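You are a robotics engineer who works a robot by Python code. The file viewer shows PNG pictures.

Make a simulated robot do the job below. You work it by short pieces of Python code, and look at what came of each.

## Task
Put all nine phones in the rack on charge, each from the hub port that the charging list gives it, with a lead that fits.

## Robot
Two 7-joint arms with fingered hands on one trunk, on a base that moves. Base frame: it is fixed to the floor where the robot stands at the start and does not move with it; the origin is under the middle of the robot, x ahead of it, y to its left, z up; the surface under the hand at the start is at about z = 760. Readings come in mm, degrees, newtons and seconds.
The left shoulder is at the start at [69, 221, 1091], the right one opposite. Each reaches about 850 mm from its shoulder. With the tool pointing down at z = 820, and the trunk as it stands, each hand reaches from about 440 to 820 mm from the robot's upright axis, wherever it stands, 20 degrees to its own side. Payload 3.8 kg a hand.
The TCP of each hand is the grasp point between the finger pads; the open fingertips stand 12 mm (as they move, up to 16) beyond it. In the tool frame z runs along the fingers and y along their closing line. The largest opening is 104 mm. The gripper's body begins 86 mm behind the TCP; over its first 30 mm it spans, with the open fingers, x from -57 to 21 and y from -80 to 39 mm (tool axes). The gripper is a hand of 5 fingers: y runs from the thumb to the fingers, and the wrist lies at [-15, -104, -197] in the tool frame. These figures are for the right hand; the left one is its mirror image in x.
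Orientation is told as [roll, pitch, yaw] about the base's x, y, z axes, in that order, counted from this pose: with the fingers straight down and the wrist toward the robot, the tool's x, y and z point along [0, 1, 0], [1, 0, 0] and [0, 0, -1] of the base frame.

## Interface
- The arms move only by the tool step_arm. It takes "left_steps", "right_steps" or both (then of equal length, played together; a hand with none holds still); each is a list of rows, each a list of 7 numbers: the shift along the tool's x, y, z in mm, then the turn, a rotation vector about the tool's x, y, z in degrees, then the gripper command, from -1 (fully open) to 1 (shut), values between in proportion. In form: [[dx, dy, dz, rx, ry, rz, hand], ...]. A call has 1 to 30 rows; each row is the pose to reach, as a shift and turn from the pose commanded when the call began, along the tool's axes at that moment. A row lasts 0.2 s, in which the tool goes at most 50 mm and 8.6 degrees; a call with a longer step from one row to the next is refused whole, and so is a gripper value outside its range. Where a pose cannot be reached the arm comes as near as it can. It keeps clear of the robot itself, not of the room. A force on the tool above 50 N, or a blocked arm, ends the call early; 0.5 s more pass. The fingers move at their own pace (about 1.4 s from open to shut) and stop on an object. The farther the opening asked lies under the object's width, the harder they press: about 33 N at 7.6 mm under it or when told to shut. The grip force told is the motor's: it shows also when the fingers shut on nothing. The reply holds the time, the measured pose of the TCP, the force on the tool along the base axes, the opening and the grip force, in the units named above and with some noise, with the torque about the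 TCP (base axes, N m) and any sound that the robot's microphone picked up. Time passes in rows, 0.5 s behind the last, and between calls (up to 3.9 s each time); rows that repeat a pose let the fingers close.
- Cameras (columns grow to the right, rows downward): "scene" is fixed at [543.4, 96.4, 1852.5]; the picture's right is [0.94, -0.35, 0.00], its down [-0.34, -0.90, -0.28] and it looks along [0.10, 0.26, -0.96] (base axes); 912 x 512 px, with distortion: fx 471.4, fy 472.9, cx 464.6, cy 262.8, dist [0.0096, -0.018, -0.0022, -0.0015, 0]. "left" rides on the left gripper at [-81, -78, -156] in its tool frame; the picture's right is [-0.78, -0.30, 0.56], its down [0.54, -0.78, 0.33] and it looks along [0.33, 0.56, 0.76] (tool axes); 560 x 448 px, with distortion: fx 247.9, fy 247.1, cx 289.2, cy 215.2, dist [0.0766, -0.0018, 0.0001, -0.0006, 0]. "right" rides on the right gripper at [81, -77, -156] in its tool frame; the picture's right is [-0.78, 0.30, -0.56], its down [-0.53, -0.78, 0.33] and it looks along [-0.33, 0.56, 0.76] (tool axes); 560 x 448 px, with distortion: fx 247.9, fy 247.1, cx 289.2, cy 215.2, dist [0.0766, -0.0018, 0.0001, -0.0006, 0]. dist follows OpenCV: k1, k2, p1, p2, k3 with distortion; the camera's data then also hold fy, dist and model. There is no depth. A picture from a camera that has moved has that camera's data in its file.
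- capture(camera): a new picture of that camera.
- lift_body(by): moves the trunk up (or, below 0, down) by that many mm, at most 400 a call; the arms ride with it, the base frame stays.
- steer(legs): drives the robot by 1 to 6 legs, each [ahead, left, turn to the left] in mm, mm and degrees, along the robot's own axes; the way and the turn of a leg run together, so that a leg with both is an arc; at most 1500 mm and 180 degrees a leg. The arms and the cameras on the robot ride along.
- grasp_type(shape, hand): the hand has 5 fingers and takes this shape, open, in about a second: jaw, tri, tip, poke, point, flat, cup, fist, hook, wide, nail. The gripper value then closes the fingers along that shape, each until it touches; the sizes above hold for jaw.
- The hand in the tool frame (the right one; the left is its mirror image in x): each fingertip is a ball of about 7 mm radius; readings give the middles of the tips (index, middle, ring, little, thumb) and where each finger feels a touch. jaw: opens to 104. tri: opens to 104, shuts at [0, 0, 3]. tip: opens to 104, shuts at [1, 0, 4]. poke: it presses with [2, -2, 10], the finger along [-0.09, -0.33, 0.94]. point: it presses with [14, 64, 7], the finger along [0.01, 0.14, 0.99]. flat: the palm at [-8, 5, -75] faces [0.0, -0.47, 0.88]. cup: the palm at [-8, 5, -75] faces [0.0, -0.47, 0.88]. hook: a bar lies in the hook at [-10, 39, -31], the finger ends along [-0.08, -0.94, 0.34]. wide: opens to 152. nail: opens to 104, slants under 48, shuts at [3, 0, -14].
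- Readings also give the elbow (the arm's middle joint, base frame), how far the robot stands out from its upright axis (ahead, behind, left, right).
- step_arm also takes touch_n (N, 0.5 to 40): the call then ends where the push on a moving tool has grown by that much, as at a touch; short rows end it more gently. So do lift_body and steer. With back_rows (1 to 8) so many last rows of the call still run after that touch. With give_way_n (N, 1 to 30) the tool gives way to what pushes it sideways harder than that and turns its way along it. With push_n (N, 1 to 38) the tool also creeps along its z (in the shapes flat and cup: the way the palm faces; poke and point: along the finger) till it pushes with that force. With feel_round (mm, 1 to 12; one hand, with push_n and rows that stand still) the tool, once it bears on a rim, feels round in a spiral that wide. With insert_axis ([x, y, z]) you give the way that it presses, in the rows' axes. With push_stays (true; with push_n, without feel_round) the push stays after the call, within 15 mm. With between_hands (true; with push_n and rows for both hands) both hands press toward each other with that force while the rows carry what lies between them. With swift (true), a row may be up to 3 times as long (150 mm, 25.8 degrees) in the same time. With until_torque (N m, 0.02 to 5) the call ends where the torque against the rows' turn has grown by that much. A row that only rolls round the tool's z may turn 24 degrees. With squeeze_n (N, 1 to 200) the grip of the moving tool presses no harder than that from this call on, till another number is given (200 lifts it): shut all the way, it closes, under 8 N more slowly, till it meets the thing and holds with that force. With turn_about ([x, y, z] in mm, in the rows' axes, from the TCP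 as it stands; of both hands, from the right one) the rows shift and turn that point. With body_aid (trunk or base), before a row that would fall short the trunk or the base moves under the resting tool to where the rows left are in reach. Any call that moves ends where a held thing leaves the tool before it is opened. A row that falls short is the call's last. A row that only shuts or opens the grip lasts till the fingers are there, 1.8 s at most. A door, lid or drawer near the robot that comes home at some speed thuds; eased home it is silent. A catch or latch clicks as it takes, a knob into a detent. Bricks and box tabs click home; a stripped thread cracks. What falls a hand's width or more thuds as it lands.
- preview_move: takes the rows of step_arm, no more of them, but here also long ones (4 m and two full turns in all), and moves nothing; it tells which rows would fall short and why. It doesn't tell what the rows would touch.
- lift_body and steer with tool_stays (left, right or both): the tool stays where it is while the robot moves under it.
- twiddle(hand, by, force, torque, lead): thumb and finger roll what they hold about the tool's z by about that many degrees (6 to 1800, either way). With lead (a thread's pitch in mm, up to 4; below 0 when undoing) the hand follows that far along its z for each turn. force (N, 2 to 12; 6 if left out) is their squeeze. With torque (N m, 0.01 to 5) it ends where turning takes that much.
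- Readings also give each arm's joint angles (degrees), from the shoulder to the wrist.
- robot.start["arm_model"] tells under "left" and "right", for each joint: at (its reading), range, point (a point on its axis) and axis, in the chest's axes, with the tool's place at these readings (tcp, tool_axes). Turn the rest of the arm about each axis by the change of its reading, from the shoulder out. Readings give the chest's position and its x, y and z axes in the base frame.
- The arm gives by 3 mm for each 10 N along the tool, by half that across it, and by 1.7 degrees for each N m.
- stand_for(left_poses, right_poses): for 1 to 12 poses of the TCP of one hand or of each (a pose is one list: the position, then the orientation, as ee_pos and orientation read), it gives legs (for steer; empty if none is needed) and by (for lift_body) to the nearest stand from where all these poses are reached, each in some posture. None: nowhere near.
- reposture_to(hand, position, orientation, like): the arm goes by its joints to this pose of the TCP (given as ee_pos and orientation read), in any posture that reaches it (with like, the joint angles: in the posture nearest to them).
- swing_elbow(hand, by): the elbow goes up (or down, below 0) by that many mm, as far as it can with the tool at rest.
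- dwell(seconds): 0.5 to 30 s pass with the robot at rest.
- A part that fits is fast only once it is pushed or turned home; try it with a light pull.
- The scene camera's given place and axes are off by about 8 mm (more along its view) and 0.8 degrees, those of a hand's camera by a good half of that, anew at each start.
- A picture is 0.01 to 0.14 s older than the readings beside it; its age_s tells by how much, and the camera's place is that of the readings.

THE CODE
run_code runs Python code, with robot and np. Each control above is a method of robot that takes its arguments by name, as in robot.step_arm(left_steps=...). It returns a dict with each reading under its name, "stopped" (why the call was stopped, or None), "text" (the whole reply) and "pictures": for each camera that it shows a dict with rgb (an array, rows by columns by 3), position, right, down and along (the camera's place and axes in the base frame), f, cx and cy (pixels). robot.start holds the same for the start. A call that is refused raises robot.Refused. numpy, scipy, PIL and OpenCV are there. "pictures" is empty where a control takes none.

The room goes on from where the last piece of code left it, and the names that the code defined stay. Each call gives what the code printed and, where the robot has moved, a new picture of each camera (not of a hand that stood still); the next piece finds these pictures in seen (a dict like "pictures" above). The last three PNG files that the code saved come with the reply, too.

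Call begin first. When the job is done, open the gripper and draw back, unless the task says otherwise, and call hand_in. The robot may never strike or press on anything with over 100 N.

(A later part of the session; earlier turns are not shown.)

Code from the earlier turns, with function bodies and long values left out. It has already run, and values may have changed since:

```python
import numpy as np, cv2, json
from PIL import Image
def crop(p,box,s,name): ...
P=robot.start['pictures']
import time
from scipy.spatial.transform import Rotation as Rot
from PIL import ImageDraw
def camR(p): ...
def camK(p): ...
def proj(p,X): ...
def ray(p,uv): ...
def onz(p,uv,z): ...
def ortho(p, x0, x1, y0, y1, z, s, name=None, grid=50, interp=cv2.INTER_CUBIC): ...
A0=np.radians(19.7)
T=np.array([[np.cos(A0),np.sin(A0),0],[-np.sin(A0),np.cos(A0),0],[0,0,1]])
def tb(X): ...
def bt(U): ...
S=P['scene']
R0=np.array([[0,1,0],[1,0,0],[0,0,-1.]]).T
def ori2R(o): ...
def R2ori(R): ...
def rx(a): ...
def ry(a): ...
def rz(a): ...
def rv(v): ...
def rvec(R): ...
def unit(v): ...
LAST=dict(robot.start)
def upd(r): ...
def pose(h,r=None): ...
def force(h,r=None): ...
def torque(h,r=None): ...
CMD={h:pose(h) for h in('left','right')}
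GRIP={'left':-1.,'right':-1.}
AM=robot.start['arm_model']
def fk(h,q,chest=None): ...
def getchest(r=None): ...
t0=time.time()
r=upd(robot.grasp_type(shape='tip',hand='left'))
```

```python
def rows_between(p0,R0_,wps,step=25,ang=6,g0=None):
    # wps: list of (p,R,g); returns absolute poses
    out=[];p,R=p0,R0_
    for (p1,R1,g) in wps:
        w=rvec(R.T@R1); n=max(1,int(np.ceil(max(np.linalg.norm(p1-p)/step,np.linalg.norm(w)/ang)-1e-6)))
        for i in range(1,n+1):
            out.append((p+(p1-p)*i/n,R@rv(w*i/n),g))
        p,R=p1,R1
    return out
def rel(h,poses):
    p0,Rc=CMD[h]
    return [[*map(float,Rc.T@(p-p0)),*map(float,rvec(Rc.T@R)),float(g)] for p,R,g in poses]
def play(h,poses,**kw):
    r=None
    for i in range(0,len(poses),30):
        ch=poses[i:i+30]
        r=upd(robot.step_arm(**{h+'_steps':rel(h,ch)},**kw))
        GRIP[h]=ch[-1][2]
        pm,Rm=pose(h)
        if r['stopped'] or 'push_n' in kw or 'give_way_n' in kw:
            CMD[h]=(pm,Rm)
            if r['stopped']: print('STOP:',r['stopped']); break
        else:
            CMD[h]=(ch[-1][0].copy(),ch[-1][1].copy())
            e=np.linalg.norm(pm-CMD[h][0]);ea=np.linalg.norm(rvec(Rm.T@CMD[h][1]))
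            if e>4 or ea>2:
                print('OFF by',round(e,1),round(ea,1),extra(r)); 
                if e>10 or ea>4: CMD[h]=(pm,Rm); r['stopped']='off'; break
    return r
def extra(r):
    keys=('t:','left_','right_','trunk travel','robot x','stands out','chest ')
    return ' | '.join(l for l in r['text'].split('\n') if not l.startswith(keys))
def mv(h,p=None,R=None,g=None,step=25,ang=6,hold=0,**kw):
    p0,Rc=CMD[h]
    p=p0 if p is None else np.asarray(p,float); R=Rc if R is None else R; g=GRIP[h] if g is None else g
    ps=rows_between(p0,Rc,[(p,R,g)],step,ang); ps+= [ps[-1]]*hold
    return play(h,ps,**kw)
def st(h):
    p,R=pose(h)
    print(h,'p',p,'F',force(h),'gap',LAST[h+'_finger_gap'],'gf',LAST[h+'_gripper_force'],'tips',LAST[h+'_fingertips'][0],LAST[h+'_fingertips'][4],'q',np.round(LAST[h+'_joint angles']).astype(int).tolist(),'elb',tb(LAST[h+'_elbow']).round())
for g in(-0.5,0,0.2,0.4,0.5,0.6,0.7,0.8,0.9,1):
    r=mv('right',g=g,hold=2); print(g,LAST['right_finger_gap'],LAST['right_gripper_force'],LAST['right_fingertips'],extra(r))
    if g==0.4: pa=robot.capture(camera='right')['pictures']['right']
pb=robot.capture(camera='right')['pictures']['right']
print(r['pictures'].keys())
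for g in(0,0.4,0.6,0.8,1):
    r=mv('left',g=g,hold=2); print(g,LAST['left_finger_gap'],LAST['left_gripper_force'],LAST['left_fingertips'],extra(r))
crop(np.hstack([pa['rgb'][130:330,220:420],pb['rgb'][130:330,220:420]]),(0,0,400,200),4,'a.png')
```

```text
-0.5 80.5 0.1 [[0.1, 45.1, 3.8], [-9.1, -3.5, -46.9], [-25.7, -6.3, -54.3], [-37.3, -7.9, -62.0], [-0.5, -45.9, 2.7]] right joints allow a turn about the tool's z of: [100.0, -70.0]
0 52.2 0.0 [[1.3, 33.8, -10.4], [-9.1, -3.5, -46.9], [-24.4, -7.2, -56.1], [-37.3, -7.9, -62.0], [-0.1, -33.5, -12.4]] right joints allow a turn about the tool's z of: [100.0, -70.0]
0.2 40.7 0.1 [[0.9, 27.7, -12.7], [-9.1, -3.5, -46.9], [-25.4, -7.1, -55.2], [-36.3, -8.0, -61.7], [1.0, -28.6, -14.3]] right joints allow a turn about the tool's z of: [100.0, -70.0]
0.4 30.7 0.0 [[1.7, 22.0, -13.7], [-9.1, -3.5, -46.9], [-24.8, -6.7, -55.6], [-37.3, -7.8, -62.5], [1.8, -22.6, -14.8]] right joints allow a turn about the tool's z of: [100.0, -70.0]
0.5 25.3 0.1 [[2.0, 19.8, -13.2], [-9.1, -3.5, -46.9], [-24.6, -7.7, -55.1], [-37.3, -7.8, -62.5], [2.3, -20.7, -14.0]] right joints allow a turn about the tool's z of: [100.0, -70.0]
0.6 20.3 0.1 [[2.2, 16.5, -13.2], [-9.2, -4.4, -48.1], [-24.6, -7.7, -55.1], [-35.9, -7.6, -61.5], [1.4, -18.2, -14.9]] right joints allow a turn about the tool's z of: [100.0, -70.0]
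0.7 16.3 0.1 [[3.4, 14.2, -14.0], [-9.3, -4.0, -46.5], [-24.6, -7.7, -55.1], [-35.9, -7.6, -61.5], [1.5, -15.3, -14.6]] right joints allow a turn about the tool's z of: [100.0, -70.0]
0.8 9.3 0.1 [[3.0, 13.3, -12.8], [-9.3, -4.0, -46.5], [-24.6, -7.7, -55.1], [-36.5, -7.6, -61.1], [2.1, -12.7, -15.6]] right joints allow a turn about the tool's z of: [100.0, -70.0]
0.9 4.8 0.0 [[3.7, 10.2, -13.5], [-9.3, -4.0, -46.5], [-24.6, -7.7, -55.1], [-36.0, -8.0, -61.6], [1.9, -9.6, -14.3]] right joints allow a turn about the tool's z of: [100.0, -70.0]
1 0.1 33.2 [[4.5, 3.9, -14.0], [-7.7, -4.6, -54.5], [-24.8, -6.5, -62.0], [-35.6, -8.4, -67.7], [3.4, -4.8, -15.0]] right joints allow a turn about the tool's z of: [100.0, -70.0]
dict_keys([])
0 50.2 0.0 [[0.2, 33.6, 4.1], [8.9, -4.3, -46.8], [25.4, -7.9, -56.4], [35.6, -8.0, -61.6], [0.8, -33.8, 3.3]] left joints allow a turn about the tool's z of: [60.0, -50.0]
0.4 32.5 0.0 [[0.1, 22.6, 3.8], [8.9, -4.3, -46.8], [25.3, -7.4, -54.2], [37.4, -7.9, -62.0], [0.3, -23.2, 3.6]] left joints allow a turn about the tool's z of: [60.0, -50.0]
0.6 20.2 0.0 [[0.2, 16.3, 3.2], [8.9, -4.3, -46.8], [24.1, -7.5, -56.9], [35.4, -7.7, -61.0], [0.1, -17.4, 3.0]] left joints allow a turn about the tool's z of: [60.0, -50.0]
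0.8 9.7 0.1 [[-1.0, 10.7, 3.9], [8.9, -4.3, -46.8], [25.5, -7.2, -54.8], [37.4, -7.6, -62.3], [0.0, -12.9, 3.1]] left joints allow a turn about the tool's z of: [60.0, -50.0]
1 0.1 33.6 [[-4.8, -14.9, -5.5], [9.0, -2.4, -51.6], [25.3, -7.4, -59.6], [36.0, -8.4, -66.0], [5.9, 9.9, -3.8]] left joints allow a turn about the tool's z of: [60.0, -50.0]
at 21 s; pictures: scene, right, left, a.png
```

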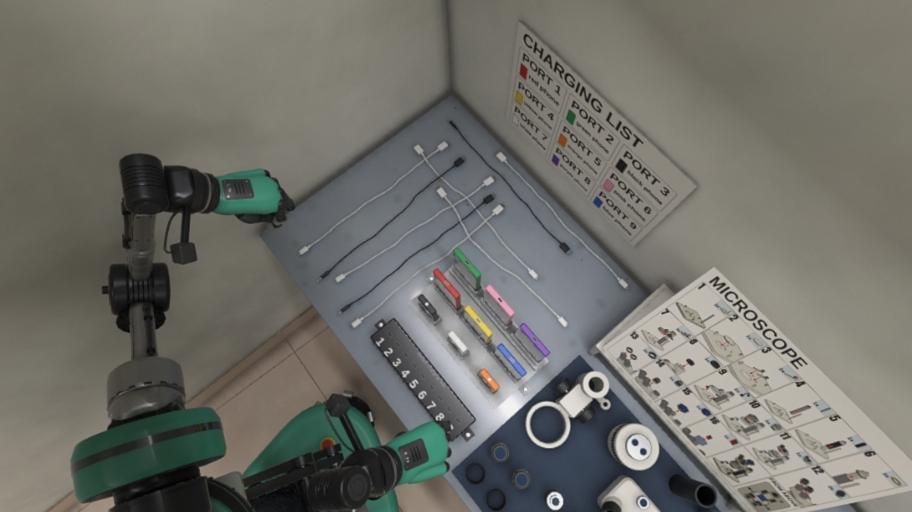

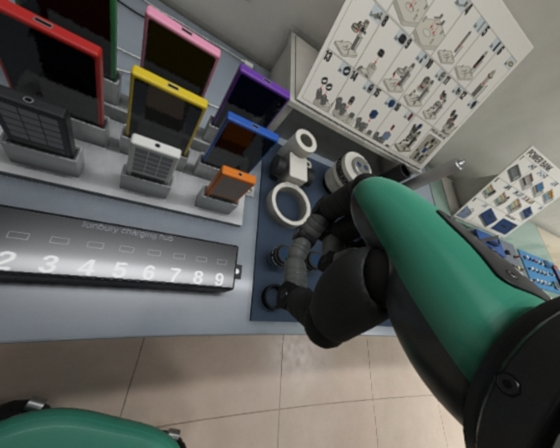

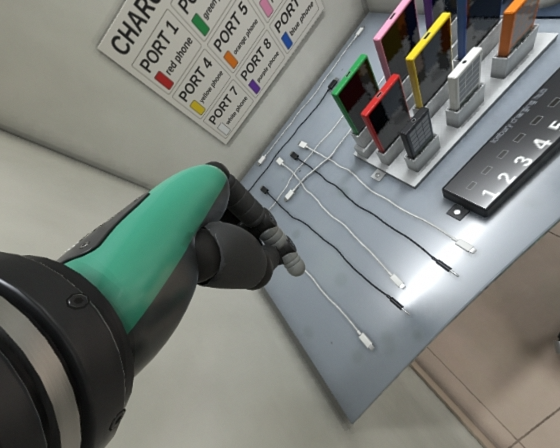

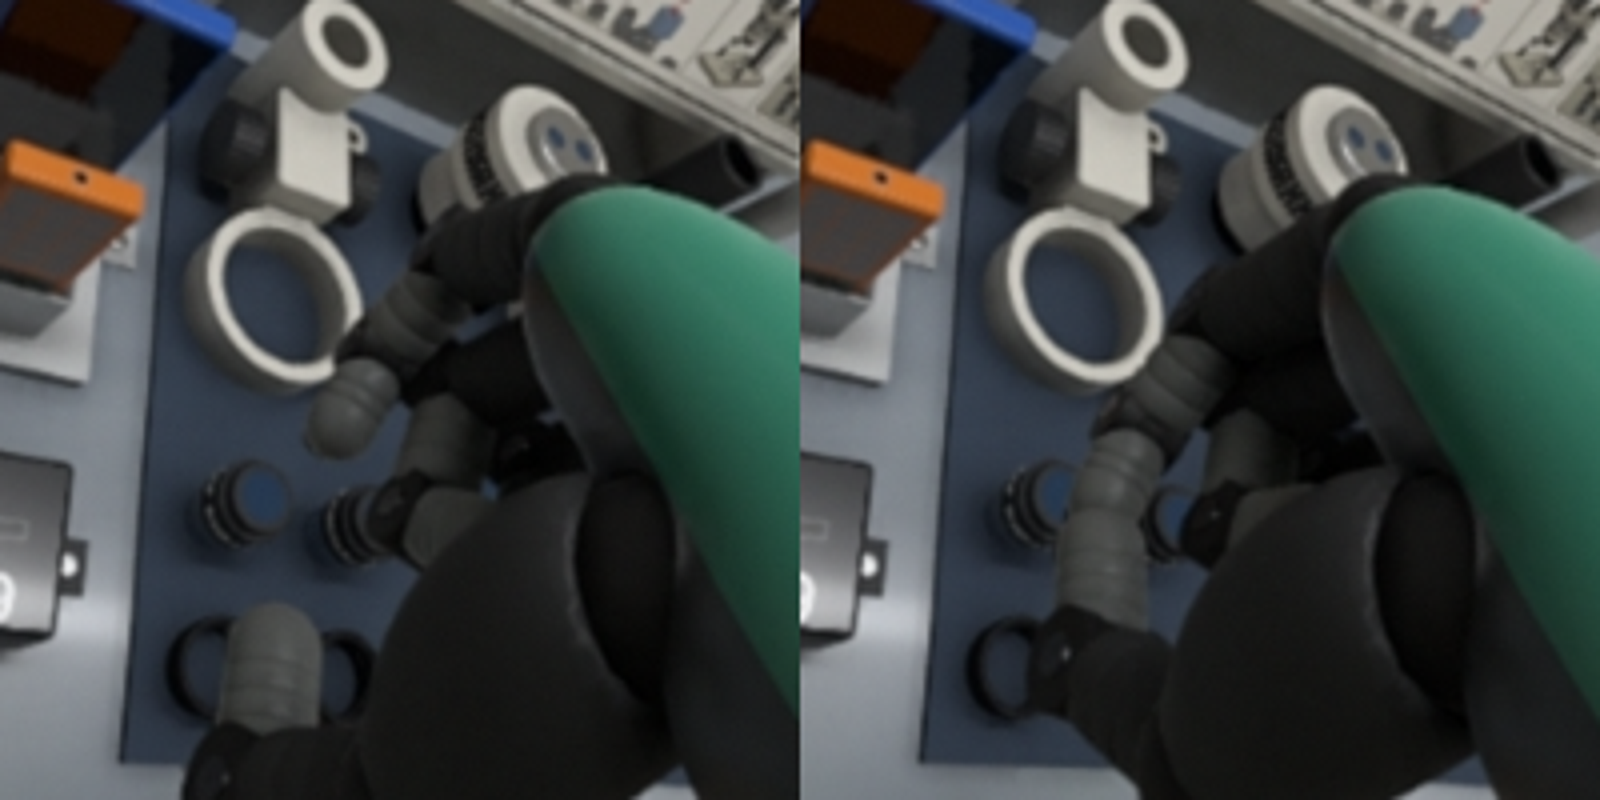

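```python
r=mv('left',g=0.4,hold=3); st('left')
r=mv('right',g=0.4,hold=3); st('right')
CORR={'left':(np.zeros(3),np.eye(3)),'right':(np.zeros(3),np.eye(3)),'scene':(np.zeros(3),np.eye(3))}
class Pic(dict):
    pass
def mkpic(p,cam):
    q=Pic(p); q['cam']=cam
    Rc=np.array([p['right'],p['down'],p['along']],float)@T.T
    U,_,Vt=np.linalg.svd(Rc); Rc=U@Vt
    q['pos0']=tb(p['position']); q['R0']=Rc
    if cam!='scene': q['tool']=pose(cam)
    return fix(q)
def fix(q):
    dt,dR=CORR[q['cam']]
    Rc=dR@q['R0']; q['position']=q['pos0']+q['R0'].T@dt
    q['right'],q['down'],q['along']=Rc
    return q
PICS=[]
def cap(cam,n=1):
    ps=[robot.capture(camera=cam)['pictures'][cam] for i in range(n)]
    q=mkpic(ps[-1],cam)
    if n>1: q['rgb']=np.clip(np.mean([p['rgb'] for p in ps],0)+.5,0,255).astype(np.uint8)
    q['id']=len(PICS); PICS.append(q); return q
def tri(obs):
    A=np.zeros((3,3));b=np.zeros(3)
    for p,uv in obs:
        d=ray(p,uv)[0];M=np.eye(3)-np.outer(d,d);A+=M;b+=M@p['position']
    X=np.linalg.solve(A,b)
    return X,[float(np.round(np.linalg.norm(proj(p,X)-uv),1)) for p,uv in obs]
S0=mkpic(P['scene'],'scene');R0p=mkpic(P['right'],'right');L0p=mkpic(P['left'],'left')
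sc=lambda x,y:(280+x/4-.375,100+y/4-.375); rc=lambda x,y:(x/4-.375,y/4-.375); lc=lambda x,y:(220+x/4-.375,y/4-.375)
ob={'red':[(S0,sc(666,735)),(R0p,rc(172,90)),(L0p,lc(636,378))],
'black':[(S0,sc(587,817)),(R0p,rc(113,397)),(L0p,lc(773,482))],
'yellow':[(S0,sc(793,882)),(R0p,rc(693,347)),(L0p,lc(827,142))],
'pink':[(S0,sc(880,799)),(R0p,rc(747,126)),(L0p,lc(692,64))],
'white':[(S0,sc(708,962)),(R0p,rc(630,581)),(L0p,lc(979,246))],
'green':[(S0,sc(747,648)),(L0p,lc(513,296))],
'purple':[(S0,sc(1020,957)),(R0p,rc(1070,321))],
'blue':[(S0,sc(927,1038)),(R0p,rc(1022,505))],
'orange':[(S0,sc(838,1117)),(R0p,rc(961,696))],
'p2':[(S0,sc(472,978)),(R0p,rc(73,942)),(L0p,lc(1067,681))],
'p3':[(S0,sc(504,1020)),(R0p,rc(239,962)),(L0p,lc(1132,617))],
'p6':[(S0,sc(607,1148)),(R0p,rc(618,1011)),(L0p,lc(1336,408))],
'p8':[(S0,sc(677,1237)),(R0p,rc(806,1037))]}
for k,o in ob.items(): print(k,*tri(o))
```

```text
left p [ 488.29  357.21 1085.  ] F [-0.31  0.32  0.1 ] gap 30.9 gf 0.2 tips [0.3, 21.9, 3.9] [-0.3, -22.6, 3.3] q [-10, 68, 76, 114, 86, -109, 3] elb [ 213.  458. 1013.]
right p [ 458.9   -79.97 1008.3 ] F [-0.65 -0.93 -0.4 ] gap 30.8 gf 0.1 tips [2.1, 23.2, -13.0] [2.1, -23.9, -14.5] q [99, 10, -69, 106, -126, 110, -97] elb [ 258. -352. 1089.]
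red [667.91 119.53 914.45] [5.0, 12.2, 4.4]
black [612.71 119.89 875.07] [4.5, 11.7, 4.7]
yellow [670.22  17.9  912.32] [4.4, 5.5, 4.6]
pink [725.54  18.25 941.72] [4.4, 5.6, 3.6]
white [613.92  18.01 873.12] [3.6, 5.6, 4.8]
green [726.34 116.77 941.78] [3.3, 4.3]
purple [724.06 -85.88 941.41] [3.0, 4.6]
blue [668.42 -86.3  910.02] [2.5, 3.7]
orange [613.3  -86.95 866.71] [2.2, 3.1]
p2 [510.5  108.99 780.79] [3.8, 12.9, 5.9]
p3 [510.4   78.38 780.17] [3.6, 10.4, 6.0]
p6 [511.8  -14.45 776.81] [3.1, 6.7, 7.6]
p8 [509.62 -79.31 753.3 ] [1.3, 1.7]
at 25 s; pictures: scene, right, left
```

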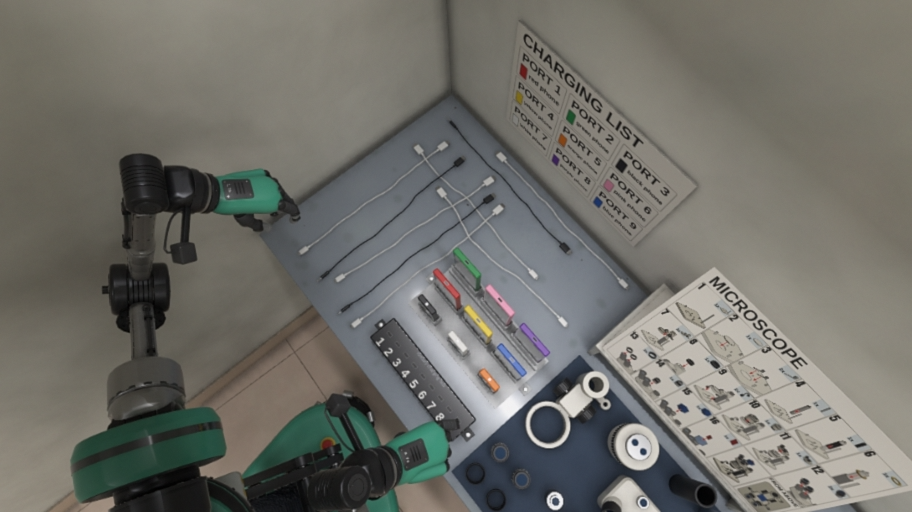

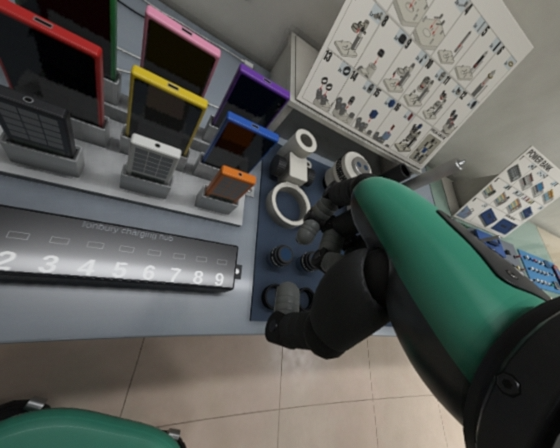

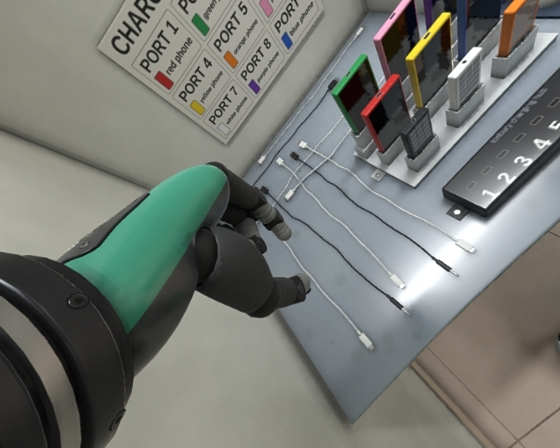

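```python
def RT(yaw,ty=0,tx=0): return rz(yaw)@R0@ry(ty)@rx(tx)
CAMT={}
for h,p in(('right',R0p),('left',L0p)):
    tp,tR=pose(h,robot.start); CAMT[h]=(tR.T@(p['pos0']-tp),p['R0']@tR)
    print(CAMT[h])
def vcam(h,p,R):
    q=Pic(P[h]); q['cam']=h; q['pos0']=p+R@CAMT[h][0]; q['R0']=CAMT[h][1]@R.T; return fix(q)
# spheres in the right tool frame
HS=np.array([[2,22,-14,7],[2,34,-22,9],[4,44,-42,10],[8,30,-80,14],[2,-22,-14,8],[3,-36,-22,10],[6,-46,-45,14],[6,-55,-80,20],
 [-9,-3,-47,8],[-9,10,-34,9],[-9,30,-42,10],[-26,-7,-55,8],[-26,8,-40,9],[-27,28,-46,10],[-38,-8,-62,8],[-42,8,-52,9],[-45,22,-60,10],
 [-40,15,-90,18],[-15,15,-90,20],[-38,-30,-110,20],[0,-30,-110,24],[-15,-50,-125,40],[-15,-104,-197,55],[81,-77,-156,28],[45,-75,-156,12]],float)
def hsph(h,p,R):
    c=HS[:,:3].copy()
    if h=='left': c[:,0]*=-1
    return c@R.T+p,HS[:,3]
BOX={'table':([417,-1500,720],[1045,540,760]),'lwall':([-2000,550,0],[2000,900,3000]),'bwall':([1045,-2000,0],[1400,900,3000]),
 'hub':([474,-130,760],[546,160,783]),'rackbase':([585,-140,760],[750,170,795]),
 'row1':([606,-115,760],[621,148,876]),'row2':([663,-125,760],[675,158,915]),'row3':([719,-125,760],[731,158,943]),
 'shelf':([840,-900,760],[1045,-165,1150]),'micro':([590,-900,760],[840,-185,880]),'micro2':([420,-900,760],[590,-200,810])}
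def clear(c,r,skip=()):
    best=(1e9,None,None)
    for k,(lo,hi) in BOX.items():
        if k in skip: continue
        d=np.maximum(np.array(lo)-c,c-np.array(hi)); dd=np.linalg.norm(np.maximum(d,0),axis=1)+np.minimum(d.max(1),0)-r
        i=dd.argmin()
        if dd[i]<best[0]: best=(round(float(dd[i]),1),k,int(i))
    return best
def armsph(pts):
    c=[];r=[]
    for a,b,ra in((pts[2],pts[3],45),(pts[3],pts[4],55),(pts[4],pts[5],45)):
        for t in np.linspace(0,1,4): c.append(a+(b-a)*t); r.append(ra)
    c.append(pts[3]);r.append(68)
    return np.array(c),np.array(r,float)
def ik(h,p,R,q0,chest=None,it=60,ns=0.0):
    q=np.array(q0,float); rg=np.array(AM[h]['range']); lo=rg[:,0]+2;hi=rg[:,1]-2
    chest=chest or getchest()
    for i in range(it):
        tp,tR,pts,ax=fk(h,q,chest)
        e=np.r_[p-tp,200*Rot.from_matrix(R@tR.T).as_rotvec()]
        if np.linalg.norm(e)<0.3 and i>0: break
        J=np.r_[np.cross(ax,tp-pts).T,200*ax.T]
        w=np.clip(np.minimum(q-lo,hi-q)/20,0.02,1)
        g=J.T@e; w=np.where((g>0)==(q<(lo+hi)/2),1,w)
        Jw=J*w
        dq=np.degrees(w*(Jw.T@np.linalg.solve(Jw@Jw.T+100*np.eye(6),e)))
        m=np.abs(dq).max()
        if m>15: dq*=15/m
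        q=np.clip(q+dq,lo,hi)
    return q,float(np.linalg.norm(e)),pts
def check(h,wps,verbose=True,skip=()):
    ps=rows_between(*CMD[h],[(np.asarray(p,float),R,0) for p,R in wps],30,8)
    q=LAST[h+'_joint angles'];bh=(1e9,);ba=(1e9,);em=0
    for p,R,_ in ps:
        q,e,pts=ik(h,p,R,q); em=max(em,e)
        bh=min(bh,clear(*hsph(h,p,R),skip)); ba=min(ba,clear(*armsph(pts)))
    pv=rows_between(*CMD[h],[(np.asarray(p,float),R,GRIP[h]) for p,R in wps],1e9,60)
    txt=robot.preview_move(**{h+'_steps':rel(h,pv)})['text']
    if verbose: print('hand',bh,'arm',ba,'ikerr',round(em,1),'q',q.round().astype(int).tolist(),'|',txt.replace('\n',' ')[:400])
    return bh,ba,em,txt
def lookp(h,X,R,d,uv=(289,215)):
    c=vcam(h,np.zeros(3),R); return np.asarray(X,float)-ray(c,uv)[0]*d-c['position']
R=RT(60,-20,25)
p=lookp('right',[510,15,782],R,260,(200,215)); print(p,vcam('right',p,R)['position'])
check('right',[(p,R)])
```

```text
(array([  82.6,  -78.3, -154.6]), array([[-0.78,  0.3 , -0.56],
       [-0.53, -0.78,  0.33],
       [-0.33,  0.55,  0.76]]))
(array([ -79.63,  -78.9 , -154.04]), array([[-0.78, -0.3 ,  0.56],
       [ 0.53, -0.78,  0.33],
       [ 0.33,  0.56,  0.76]]))
[542.92   2.04 886.7 ] [ 421.59   65.59 1021.21]
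hand (39.7, 'row1', 1) arm (214.7, 'row1', 11) ikerr 32.5 q [129, -16, -120, 72, -78, 54, -170] | right hand would fall short: row 2 (row 2: joint 7 at its end (1 is at the shoulder); short by 12.0 mm and 6.0 degrees; another posture of the arm reaches the last pose; with body_aid the robot looks for a place from which the rows are in reach) right fingertips at the last pose, as now bent (base frame): [[512.0, 212.0, 887.0], [505.0, 203.0, 930.0], [518.0, 201.0, 945.0], [526.0, 201.0, 954.0],
at 25 s; pictures: scene
```

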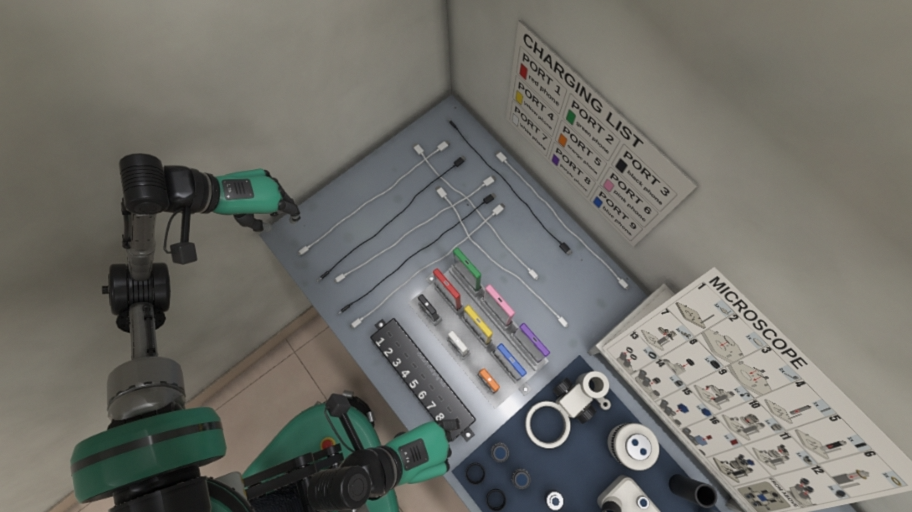

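```python
rng=np.random.default_rng(0)
def allik(h,p,R,chest=None,n=24):
    rg=np.array(AM[h]['range']);out=[]
    for i in range(n):
        q0=rg[:,0]+(rg[:,1]-rg[:,0])*(0.15+0.7*rng.random(7))
        q,e,pts=ik(h,np.asarray(p,float),R,q0,chest,it=40)
        if e<1:
            out.append((float(np.minimum(q-rg[:,0],rg[:,1]-q).min()),q,pts))
    out.sort(key=lambda a:-a[0]); return out
def showik(h,p,R,chest=None,k=3,n=24):
    o=allik(h,p,R,chest,n); seen_=[]
    for m,q,pts in o:
        key=(q[5]>0)
        if seen_.count(key)>=1: continue
        seen_.append(key); print('   m',round(m),q.round().astype(int).tolist(),'elb',pts[3].round(),clear(*armsph(pts)))
    if not o: print('   none')
t0=time.time()
for nm,h,p,R in [('R hub pron','right',[510,15,820],RT(90,-45)),('R hub sup','right',[510,15,820],RT(-90,45)),
 ('L hub pron','left',[510,15,820],RT(-90,45)),('L hub sup','left',[510,15,820],RT(90,-45)),
 ('R phone pron','right',[725,15,970],RT(90,-45)),('R phone sup','right',[725,15,970],RT(-90,45)),
 ('R pick small E','right',[470,207,765],RT(90,35)),('R pick A E','right',[905,205,765],RT(90,-35)),('L pick A E','left',[905,205,765],RT(-90,-35)),('L pick small E','left',[470,207,765],RT(-90,35))]:
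    print(nm); showik(h,p,R)
print(time.time()-t0)
```

```text
R hub pron
   m 39 [94, 16, -102, 103, 40, -30, -11] elb [ 242. -378. 1044.] (146.8, 'micro2', 10)
   m 11 [32, -5, -43, 103, -153, 67, 105] elb [ 119. -229.  827.] (128.6, 'micro2', 10)
R hub sup
   m 2 [84, -21, -101, 75, -152, 113, -2] elb [ 269. -192. 1006.] (152.3, 'table', 11)
L hub pron
   m 6 [36, 77, -48, 138, 23, -40, -7] elb [ 284.  430. 1020.] (51.9, 'lwall', 12)
   m 5 [-1, 9, 2, 139, -151, 72, 104] elb [124. 241. 803.] (144.7, 'table', 10)
L hub sup
   m 8 [13, -9, -28, 116, -68, -107, 123] elb [149. 119. 805.] (137.5, 'table', 10)
   m 4 [8, -19, -24, 116, 104, 98, -60] elb [113.  83. 817.] (142.5, 'micro2', 11)
R phone pron
   none
R phone sup
   none
R pick small E
   none
R pick A E
   none
L pick A E
   none
L pick small E
   m 11 [61, 113, -91, 133, -42, 6, 60] elb [ 173.  470. 1146.] (11.6, 'lwall', 12)
   m 11 [57, 113, -88, 133, 152, -5, -133] elb [ 178.  469. 1152.] (13.5, 'lwall', 12)
3.4826250076293945
at 25 s; pictures: none, as the robot has not moved
```

```python
def repost(h,p,R,like=None):
    kw={} if like is None else {'like':[float(x) for x in like]}
    r=upd(robot.reposture_to(hand=h,position=[float(x) for x in bt(p)],orientation=[float(x) for x in R2ori(R)],**kw))
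    CMD[h]=pose(h); print(extra(r),r['stopped']); st(h); return r
p=np.array([430,-60,1000.]);R=RT(60,-25,15)
for m,q,pts in allik('right',p,R)[:8]: print(round(m),q.round(),pts[3].round())
q=[o for o in allik('right',p,R) if o[1][5]<0][0][1]
r=repost('right',p,R,q)
```

```text
13 [  91.    8.  -62.  111.   58. -102.    5.] [ 259. -345. 1050.]
12 [  89.    7.  -61.  111.   57. -103.    4.] [ 260. -341. 1042.]
11 [  88.    7.  -60.  111.   56. -104.    3.] [ 260. -337. 1036.]
5 [  81.    2.  -55.  111.   48. -110.   -2.] [ 259. -314. 1003.]
4 [  81.    2.  -54.  111.   47. -111.   -2.] [ 259. -312. 1001.]
4 [ 111.   15.  -78.  111. -106.   85. -168.] [ 244. -373. 1140.]
3 [  79.    1.  -53.  111.   46. -112.   -3.] [ 259. -306.  995.]
3 [  79.    1.  -53.  111.   46. -112.   -3.] [ 259. -306.  995.]
 None
right p [430.25 -59.73 998.9 ] F [ 0.2   0.56 -0.2 ] gap 30.8 gf 0.1 tips [2.1, 23.2, -13.0] [2.1, -23.9, -14.5] q [130, 16, -95, 111, 87, -68, 15] elb [ 213. -367. 1224.]
at 30 s; pictures: scene, right
```

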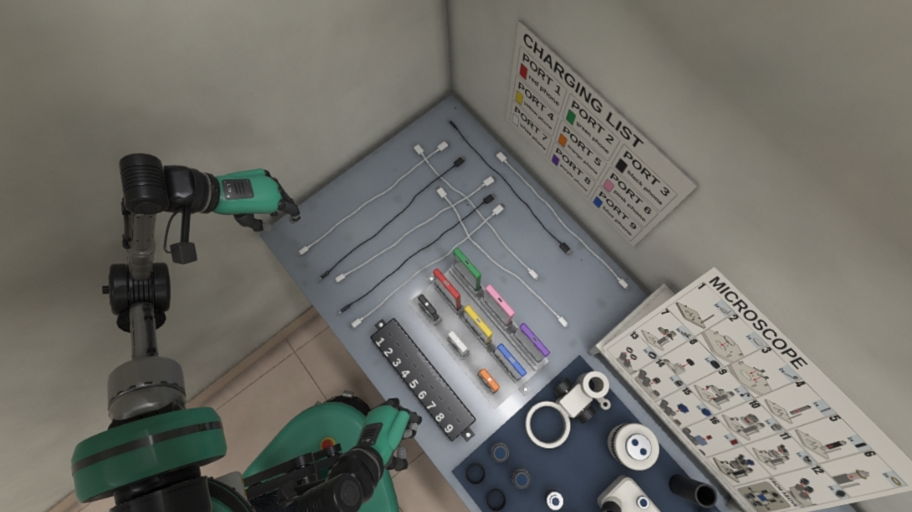

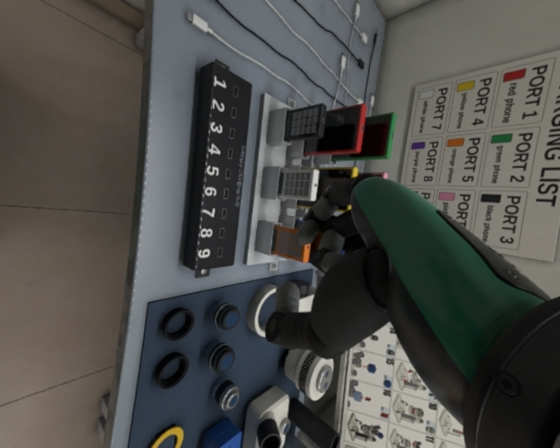

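```python
def safe(h,p,R,mh=15,ma=15,skip=(),**kw):
    bh,ba,em,txt=check(h,[(p,R)],False,skip)
    if bh[0]<mh or ba[0]<ma or 'fall short' in txt:
        print('NOT MOVED',bh,ba,round(em,1),txt[:260]); return None
    return mv(h,p,R,**kw)
def zoom(p,X,half,s,name=None):
    u,v=proj(p,X); M=np.array([[s,0,-(u-half)*s],[0,s,-(v-half)*s]],float)
    im=cv2.warpAffine(p['rgb'],M,(int(2*half*s),int(2*half*s)),flags=cv2.INTER_CUBIC)
    if name: Image.fromarray(im).save(name)
    return im
def save(ims,name,cols=None):
    cols=cols or len(ims); H=max(i.shape[0] for i in ims);W=max(i.shape[1] for i in ims)
    rows=(len(ims)+cols-1)//cols; o=np.zeros((rows*H,cols*W,3),np.uint8)
    for k,i in enumerate(ims): o[(k//cols)*H:(k//cols)*H+i.shape[0],(k%cols)*W:(k%cols)*W+i.shape[1]]=i
    Image.fromarray(o).save(name)
def gam(im,g=0.6): return (255*(im/255.)**g).astype(np.uint8)
SB=cap('scene',3); V=[cap('right',2)]
R=RT(90,-45,10); p=lookp('right',[510,45,782],R,150,(150,200)); print(p,vcam('right',p,R)['position'])
for R in(RT(90,-45,10),RT(90,-55,20),RT(70,-50,25),RT(120,-50,25),RT(90,-70,30)):
  for uv in((150,200),(100,120),(200,100)):
    p=lookp('right',[510,45,782],R,150,uv); print(uv,p,vcam('right',p,R)['position'],clear(*hsph('right',p,R)))
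```

```text
[594.36  62.42 837.51] [418.68  12.16 896.38]
(150, 200) [594.36  62.42 837.51] [418.68  12.16 896.38] (12.2, 'row1', 12)
(100, 120) [627.19  44.83 851.72] [451.51  -5.44 910.59] (-15.4, 'row1', 1)
(200, 100) [616.48  10.49 825.73] [440.8  -39.77 884.59] (-11.0, 'row1', 12)
(150, 200) [585.66  58.61 849.76] [397.35  37.91 880.79] (19.1, 'row1', 0)
(100, 120) [612.86  39.   871.33] [424.54  18.3  902.35] (-8.1, 'row1', 0)
(200, 100) [601.81   3.31 847.38] [413.49 -17.39 878.4 ] (3.0, 'row1', 0)
(150, 200) [591.12  27.76 842.2 ] [414.62  86.02 890.26] (-2.6, 'row1', 1)
(100, 120) [610.11  -0.86 862.44] [433.61  57.39 910.5 ] (-14.1, 'row1', 2)
(200, 100) [583.25 -29.35 841.55] [406.75  28.9  889.61] (3.7, 'row1', 13)
(150, 200) [575.35  96.06 842.2 ] [417.27  -1.7  890.26] (31.3, 'row1', 4)
(100, 120) [609.48  92.21 862.44] [451.41  -5.55 910.5 ] (-2.8, 'row1', 4)
(200, 100) [614.04  53.32 841.55] [455.97 -44.44 889.61] (-7.4, 'row1', 4)
(150, 200) [567.44  54.39 866.35] [376.59  63.88 847.91] (32.2, 'row1', 1)
(100, 120) [584.79  33.36 895.43] [393.93  42.85 877.  ] (21.0, 'row1', 1)
(200, 100) [574.42  -2.6  871.58] [383.57   6.89 853.15] (25.2, 'row1', 1)
at 30 s; pictures: none, as the robot has not moved
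```

```python
def visible(h,p,R,X,mar=25):
    c=vcam(h,p,R); uv=proj(c,X)
    if not(mar<uv[0]<560-mar and mar<uv[1]<448-mar): return None
    cs,rs=hsph(h,p,R); cs=cs[:-2];rs=rs[:-2]; d=unit(np.asarray(X)-c['position']); w=cs-c['position']; t=w@d
    if np.any((np.linalg.norm(w-np.outer(t,d),axis=1)<rs+6)&(t>0)): return None
    return uv
def findview(h,X,cpos,mh=20,n=600,spread=45,Rc=None):
    X=np.asarray(X,float);out=[];Rc=CMD[h][1] if Rc is None else Rc
    for i in range(n):
        w=rng.normal(size=3)*spread*rng.random(); R=rv(w)@Rc; p=np.asarray(cpos,float)-R@CAMT[h][0]
        uv=visible(h,p,R,X,50)
        if uv is None or clear(*hsph(h,p,R))[0]<mh: continue
        out.append((np.linalg.norm(w),p,R,uv))
    out.sort(key=lambda a:a[0])
    for a,p,R,uv in out[:25]:
        q,e,pts=ik(h,p,R,LAST[h+'_joint angles'])
        if e<1 and clear(*armsph(pts))[0]>25:
            bh,ba,em,txt=check(h,[(p,R)],False)
            if bh[0]>min(12,mh) and ba[0]>20 and 'fall short' not in txt: return p,R,uv
    return None
def view(h,X,cpos,n=2,**kw):
    f=findview(h,X,cpos,**kw)
    if f is None: print('no view',X,cpos); return None
    mv(h,f[0],f[1],hold=1); c=cap(h,n); V.append(c); return c
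c=view('right',[510,15,782],[500,15,930]); st('right')
if c: zoom(c,[510,15,782],90,7,'a.png')
```

```text
no view [510, 15, 782] [500, 15, 930]
right p [430.25 -59.73 998.9 ] F [ 0.2   0.56 -0.2 ] gap 30.8 gf 0.1 tips [2.1, 23.2, -13.0] [2.1, -23.9, -14.5] q [130, 16, -95, 111, 87, -68, 15] elb [ 213. -367. 1224.]
at 30 s; pictures: none, as the robot has not moved
```

```python
def cand(h,X,cpos,mh=20,n=3000):
    X=np.asarray(X,float);out=[];Rc=CMD[h][1]
    for R in Rot.random(n,random_state=1).as_matrix():
        p=np.asarray(cpos,float)-R@CAMT[h][0]
        uv=visible(h,p,R,X,50)
        if uv is None or clear(*hsph(h,p,R))[0]<mh: continue
        out.append((np.linalg.norm(rvec(Rc.T@R)),p,R,uv))
    out.sort(key=lambda a:a[0]); return out
def params(R):
    a=Rot.from_matrix(R0.T@R).as_euler('ZYX',degrees=True); return np.array([-a[0],a[1],a[2]])
for cp in([490,15,930],[480,15,960]):
  o=cand('right',[510,15,782],cp); print(len(o))
  for a,p,R,uv in o[:14]:
    q,e,pts=ik('right',p,R,LAST['right_joint angles']); print(round(a),p.round(),params(R).round(),uv.round(),round(e,1),q.round(),clear(*hsph('right',p,R)))
```

```text
4
109 [411. -87. 788.] [-47. -16.  20.] [ 63. 132.] 0.0 [ 112.   -1. -114.   89.   92.  -88.  113.] (21.9, 'hub', 2)
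118 [383. -61. 790.] [-52. -18.  28.] [77. 87.] 0.1 [ 112.   -2. -113.   88.  102.  -87.  117.] (24.0, 'table', 1)
148 [410.  92. 773.] [-152.   -8.   15.] [ 62. 251.] 22.9 [  80.  -21.  -84.   59.   84. -103. -146.] (24.1, 'table', 4)
172 [368.  64. 790.] [-106.  -17.   32.] [ 52. 101.] 0.0 [ 113.  -13. -113.   82.  122.  -74.  168.] (54.2, 'table', 0)
33
68 [ 454. -116.  822.] [  5. -17.  39.] [177.  51.] 0.0 [ 113.   -3. -113.   73.   98.  -85.   48.] (25.0, 'hub', 1)
85 [516. 134. 814.] [144. -12.  13.] [ 79. 282.] 46.7 [ 89. -21. -84.  46.  99. -74. -99.] (31.7, 'hub', 0)
86 [ 456. -119.  824.] [-25. -18.  15.] [ 56. 136.] 0.2 [ 117.    1. -113.   90.   83.  -85.   90.] (41.2, 'hub', 0)
90 [563. 129. 830.] [157. -21.  37.] [108. 143.] 34.7 [  91.  -21.  -86.   52.   80.  -67. -101.] (25.5, 'row1', 5)
104 [ 488. -104.  810.] [-44.   1.  -4.] [ 75. 296.] 0.0 [ 110.    3. -112.   97.   59.  -89.  124.] (31.4, 'hub', 4)
104 [477. 117. 797.] [163.  -5.  16.] [116. 284.] 51.9 [  96.  -21.  -98.   50.  109.  -79. -110.] (23.9, 'hub', 0)
109 [401. -87. 818.] [-47. -16.  20.] [ 58. 120.] 0.0 [ 116.    0. -112.   93.   95.  -89.  113.] (51.4, 'hub', 1)
112 [434. 112. 801.] [168.  -1.   5.] [ 81. 364.] 55.7 [  95.  -21.  -98.   49.  117.  -88. -113.] (31.3, 'hub', 4)
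113 [488. 137. 812.] [177. -14.  27.] [ 89. 202.] 35.6 [  88.  -21.  -84.   55.   88.  -81. -120.] (26.4, 'hub', 0)
118 [373. -61. 820.] [-52. -18.  28.] [69. 73.] 0.1 [ 116.    0. -111.   92.  105.  -88.  118.] (55.5, 'table', 1)
119 [499. 143. 818.] [-175.  -16.   37.] [107. 149.] 21.7 [  88.  -21.  -85.   59.   82.  -77. -124.] (25.4, 'hub', 0)
124 [473. 150. 824.] [-170.  -19.   32.] [ 59. 155.] 10.4 [  96.  -21.  -93.   60.  101.  -73. -131.] (41.1, 'hub', 0)
127 [429. -76. 799.] [-68.   0.   5.] [ 84. 257.] 0.0 [ 110.   -2. -110.   96.   78.  -95.  146.] (36.5, 'hub', 1)
133 [376.  37. 800.] [-61.   1.  51.] [236.  57.] 0.0 [ 107.    5. -108.   96.  104.  -63.  126.] (24.0, 'table', 2)
at 30 s; pictures: none, as the robot has not moved
```

```python
def pathcheck(h,wps,skip=()):
    ps=rows_between(*CMD[h],[(np.asarray(p,float),R,0) for p,R in wps],25,8)
    q=LAST[h+'_joint angles'];bh=(1e9,);ba=(1e9,);em=0
    for p,R,_ in ps:
        q,e,pts=ik(h,p,R,q); em=max(em,e)
        bh=min(bh,clear(*hsph(h,p,R),skip)); ba=min(ba,clear(*armsph(pts)))
    return bh,ba,em
def prev(h,wps):
    pv=rows_between(*CMD[h],[(np.asarray(p,float),R,GRIP[h]) for p,R in wps],1e9,60)
    return robot.preview_move(**{h+'_steps':rel(h,pv)})['text']
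def go(h,p,R,mh=15,ma=20,skip=(),step=30,ang=7,**kw):
    p=np.asarray(p,float);p0,Rc=CMD[h]
    mh=min(mh,clear(*hsph(h,p0,Rc),skip)[0]-1)
    why=[]
    for zt in(None,max(p0[2],p[2])+1,900,950,1000,1050):
        if zt is not None and zt<max(p0[2],p[2]): continue
        wps=[(p,R)] if zt is None else [(np.r_[p0[:2],zt],Rc),(np.r_[p[:2],zt],R),(p,R)]
        bh,ba,em=pathcheck(h,wps,skip)
        if bh[0]<mh or ba[0]<ma: why.append((zt,bh,ba)); continue
        txt=prev(h,wps)
        if 'fall short' in txt: why.append((zt,txt[:200])); continue
        ps=rows_between(p0,Rc,[(a,b,GRIP[h]) for a,b in wps],step,ang); 
        return play(h,ps+[ps[-1]],**kw)
    print('NOT MOVED',why); return None
def vw(h,R,cpos,n=2,**kw):
    r=go(h,np.asarray(cpos,float)-R@CAMT[h][0],R,**kw)
    if r is None or r['stopped']: return None
    c=cap(h,n); V.append(c); return c
ims=[]
for R,cp in((RT(5,-17,39),[480,60,965]),(RT(50,-35,30),[440,60,945]),(RT(90,-55,20),[400,38,890])):
    c=vw('right',R,cp); st('right')
    if c: ims.append(gam(zoom(c,[510,45,782],60,6)))
save(ims,'a.png')
```

```text
right p [455.82 -70.48 827.1 ] F [-0.51 -0.24 -0.3 ] gap 30.8 gf 0.0 tips [2.1, 23.2, -13.0] [2.1, -23.9, -14.5] q [104, -8, -102, 68, 87, -94, 50] elb [ 285. -264. 1096.]
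NOT MOVED [(None, (4.0, 'row1', 13), (157.2, 'row1', 11)), (np.float64(851.6333693136343), (4.0, 'row1', 13), (164.4, 'row1', 11)), (900, (4.0, 'row1', 13), (164.4, 'row1', 11)), (950, (4.0, 'row1', 13), (164.4, 'row1', 11)), (1000, (4.0, 'row1', 13), (164.4, 'row1', 11)), (1050, (4.0, 'row1', 13), (164.4, 'row1', 11))]
right p [455.82 -70.48 827.1 ] F [-0.51 -0.24 -0.3 ] gap 30.8 gf 0.0 tips [2.1, 23.2, -13.0] [2.1, -23.9, -14.5] q [104, -8, -102, 68, 87, -94, 50] elb [ 285. -264. 1096.]
right p [589.01  59.43 859.4 ] F [ 0.11 -0.57 -0.5 ] gap 30.8 gf 0.0 tips [2.1, 23.2, -13.0] [2.1, -23.9, -14.5] q [88, -6, -93, 82, 26, -55, -11] elb [ 272. -266. 1023.]
at 36 s; pictures: scene, right, a.png
```

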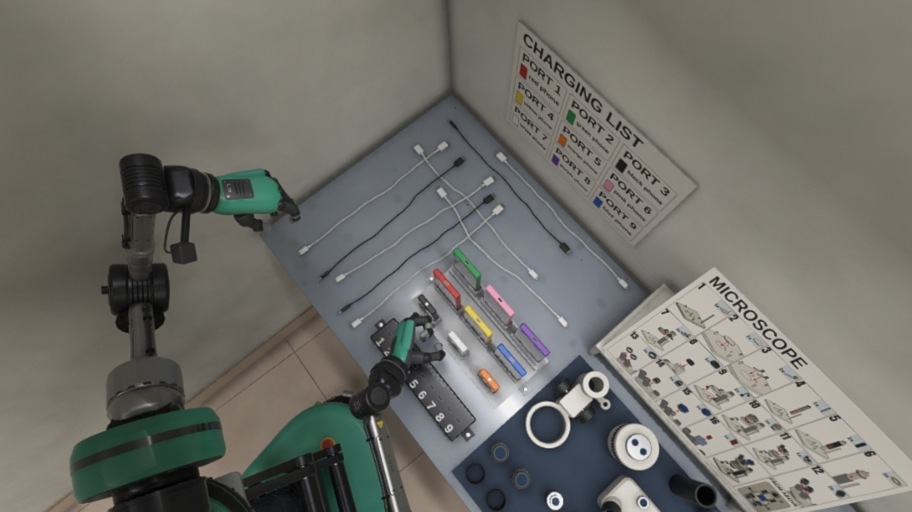

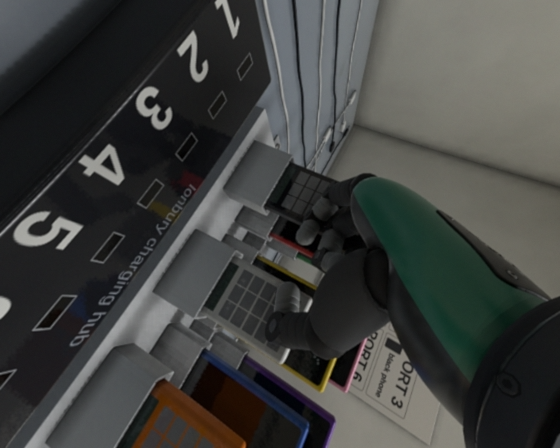

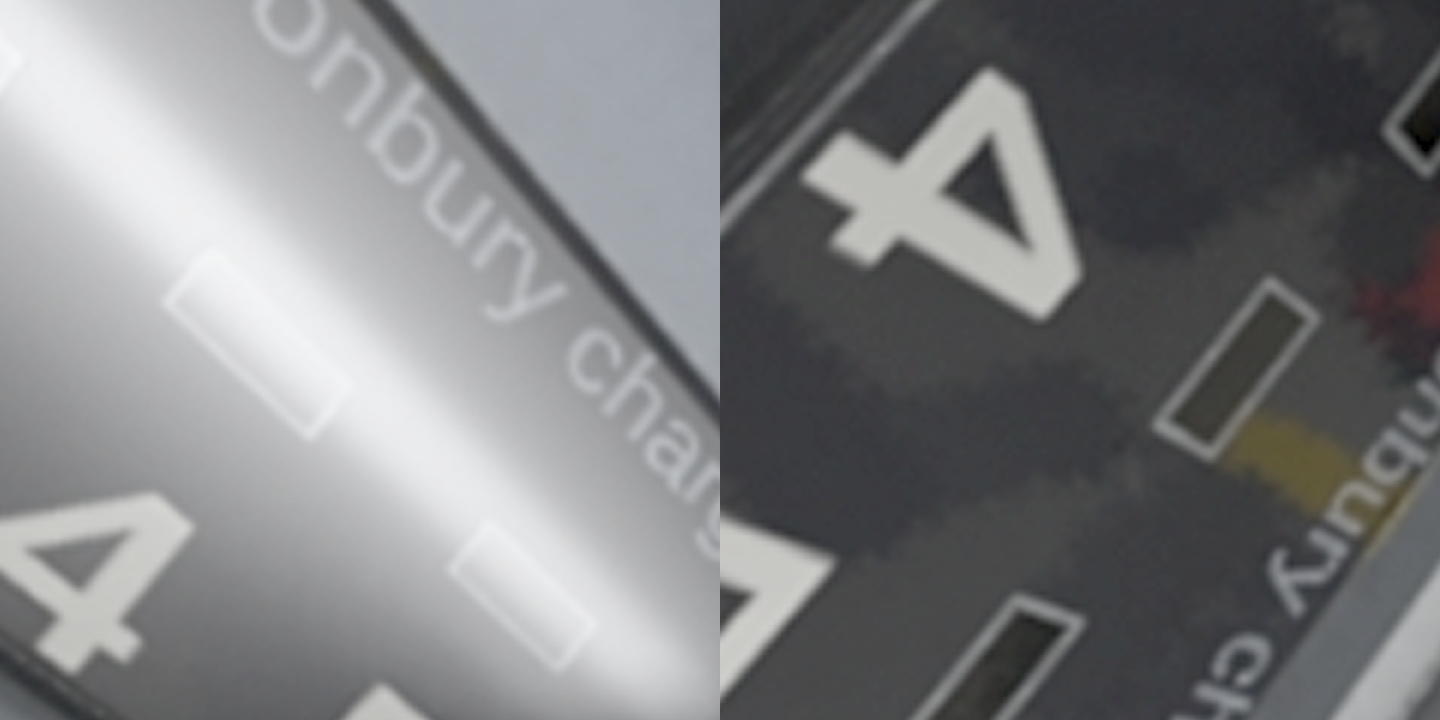

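```python
for R,cp in((RT(90,-45,10),[400,-10,960]),(RT(120,-50,25),[400,-60,950]),(RT(60,-60,40),[360,60,900]),(RT(50,-35,30),[410,60,1000]),(RT(30,-10,10),[380,0,1080]),(RT(0,0,0),[380,80,1060]),(RT(-30,-15,20),[440,60,1040]),(RT(-30,-15,40),[450,20,1000]),(RT(20,-20,30),[430,-20,1030]),(RT(80,-20,30),[470,-40,1110]),(RT(70,-40,0),[380,-100,1020])):
    c=vw('right',R,cp); 
    if c: print(c['id'],LAST['right_joint angles'],pose('right')[0]-CMD['right'][0])
save([v['rgb'] for v in V],'a.png',4)
```

```text
4 [92.3, 2.4, -85.3, 87.4, 50.9, -50.0, -26.9] [ 0.45 -1.08  2.07]
5 [94.6, 7.8, -88.6, 93.1, 60.0, -43.7, -50.1] [0.6  0.45 0.46]
6 [90.0, -9.6, -94.0, 88.2, 21.1, -108.0, 12.1] [0.03 0.66 0.75]
7 [96.6, -8.8, -83.8, 76.1, 47.8, -95.7, 8.8] [-1.09  0.3  -0.03]
8 [94.5, 12.6, -74.6, 99.7, 62.1, -87.4, 31.1] [-0.64 -0.08  0.48]
9 [89.7, 5.3, -78.7, 106.0, 44.5, -93.8, 73.6] [-0.07 -0.34  0.8 ]
10 [103.0, 2.2, -87.5, 95.9, 77.6, -110.3, 99.1] [0.7  1.24 2.02]
11 [103.6, 8.8, -94.4, 95.6, 96.5, -100.1, 97.9] [ 0.2  -0.06  0.53]
12 [110.9, 10.6, -96.7, 88.8, 79.1, -92.0, 36.8] [-0.37 -1.15  0.25]
13 [111.5, -10.8, -85.5, 49.1, 84.7, -80.1, -40.0] [-1.33 -0.98  0.15]
14 [104.4, 23.5, -88.2, 102.7, 60.7, -48.6, -12.1] [-0.37 -0.07  1.34]
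at 55 s; pictures: scene, right
```

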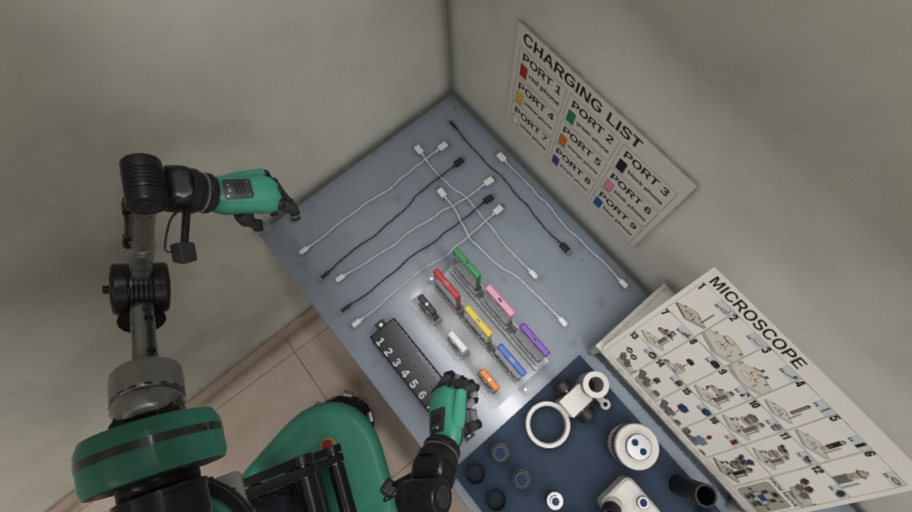

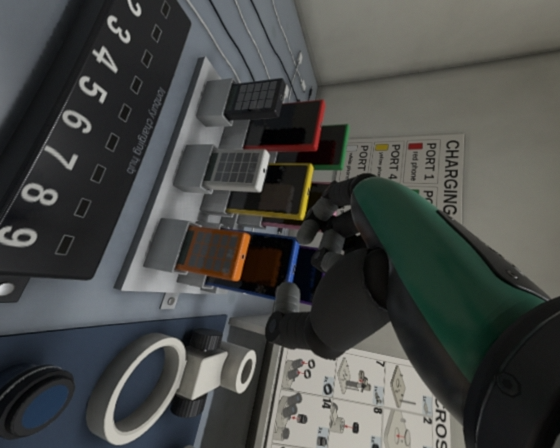

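```python
ims=[ortho(v,465,555,-140,170,782,2.2) for v in V]
save(ims,'a.png',2)
for v in V: print(v['id'],v['age_s'], v['tool'][1].T@(v['pos0']-v['tool'][0]), rvec((v['R0']@v['tool'][1]).T@CAMT['right'][1]))
```

```text
1 0.028 [  82.12  -77.3  -155.16] [-0.12  0.04  0.11]
2 0.039 [  82.76  -77.47 -155.03] [-0.03 -0.07 -0.02]
3 0.041 [  80.54  -77.33 -155.95] [-0.15  0.01 -0.08]
4 0.022 [  82.05  -75.32 -155.38] [-0.08  0.1   0.  ]
5 0.036 [  82.42  -77.9  -154.46] [-0.07 -0.11  0.12]
6 0.046 [  80.91  -76.7  -154.59] [-0.15  0.05 -0.04]
7 0.043 [  81.94  -74.56 -155.67] [-0.03 -0.    0.09]
8 0.023 [  81.41  -75.85 -154.9 ] [-0.1  -0.07  0.02]
9 0.036 [  80.63  -76.47 -153.74] [-0.09  0.03 -0.  ]
10 0.032 [  80.88  -76.55 -153.65] [-0.17  0.1   0.03]
11 0.03 [  81.19  -78.21 -155.61] [-0.04 -0.19 -0.14]
12 0.042 [  82.05  -76.68 -154.53] [-0.11 -0.17 -0.06]
13 0.02 [  81.83  -75.61 -156.27] [-0.05 -0.1  -0.03]
14 0.05 [  81.67  -77.1  -154.69] [-0.09 -0.16  0.08]
at 55 s; pictures: a.png
```

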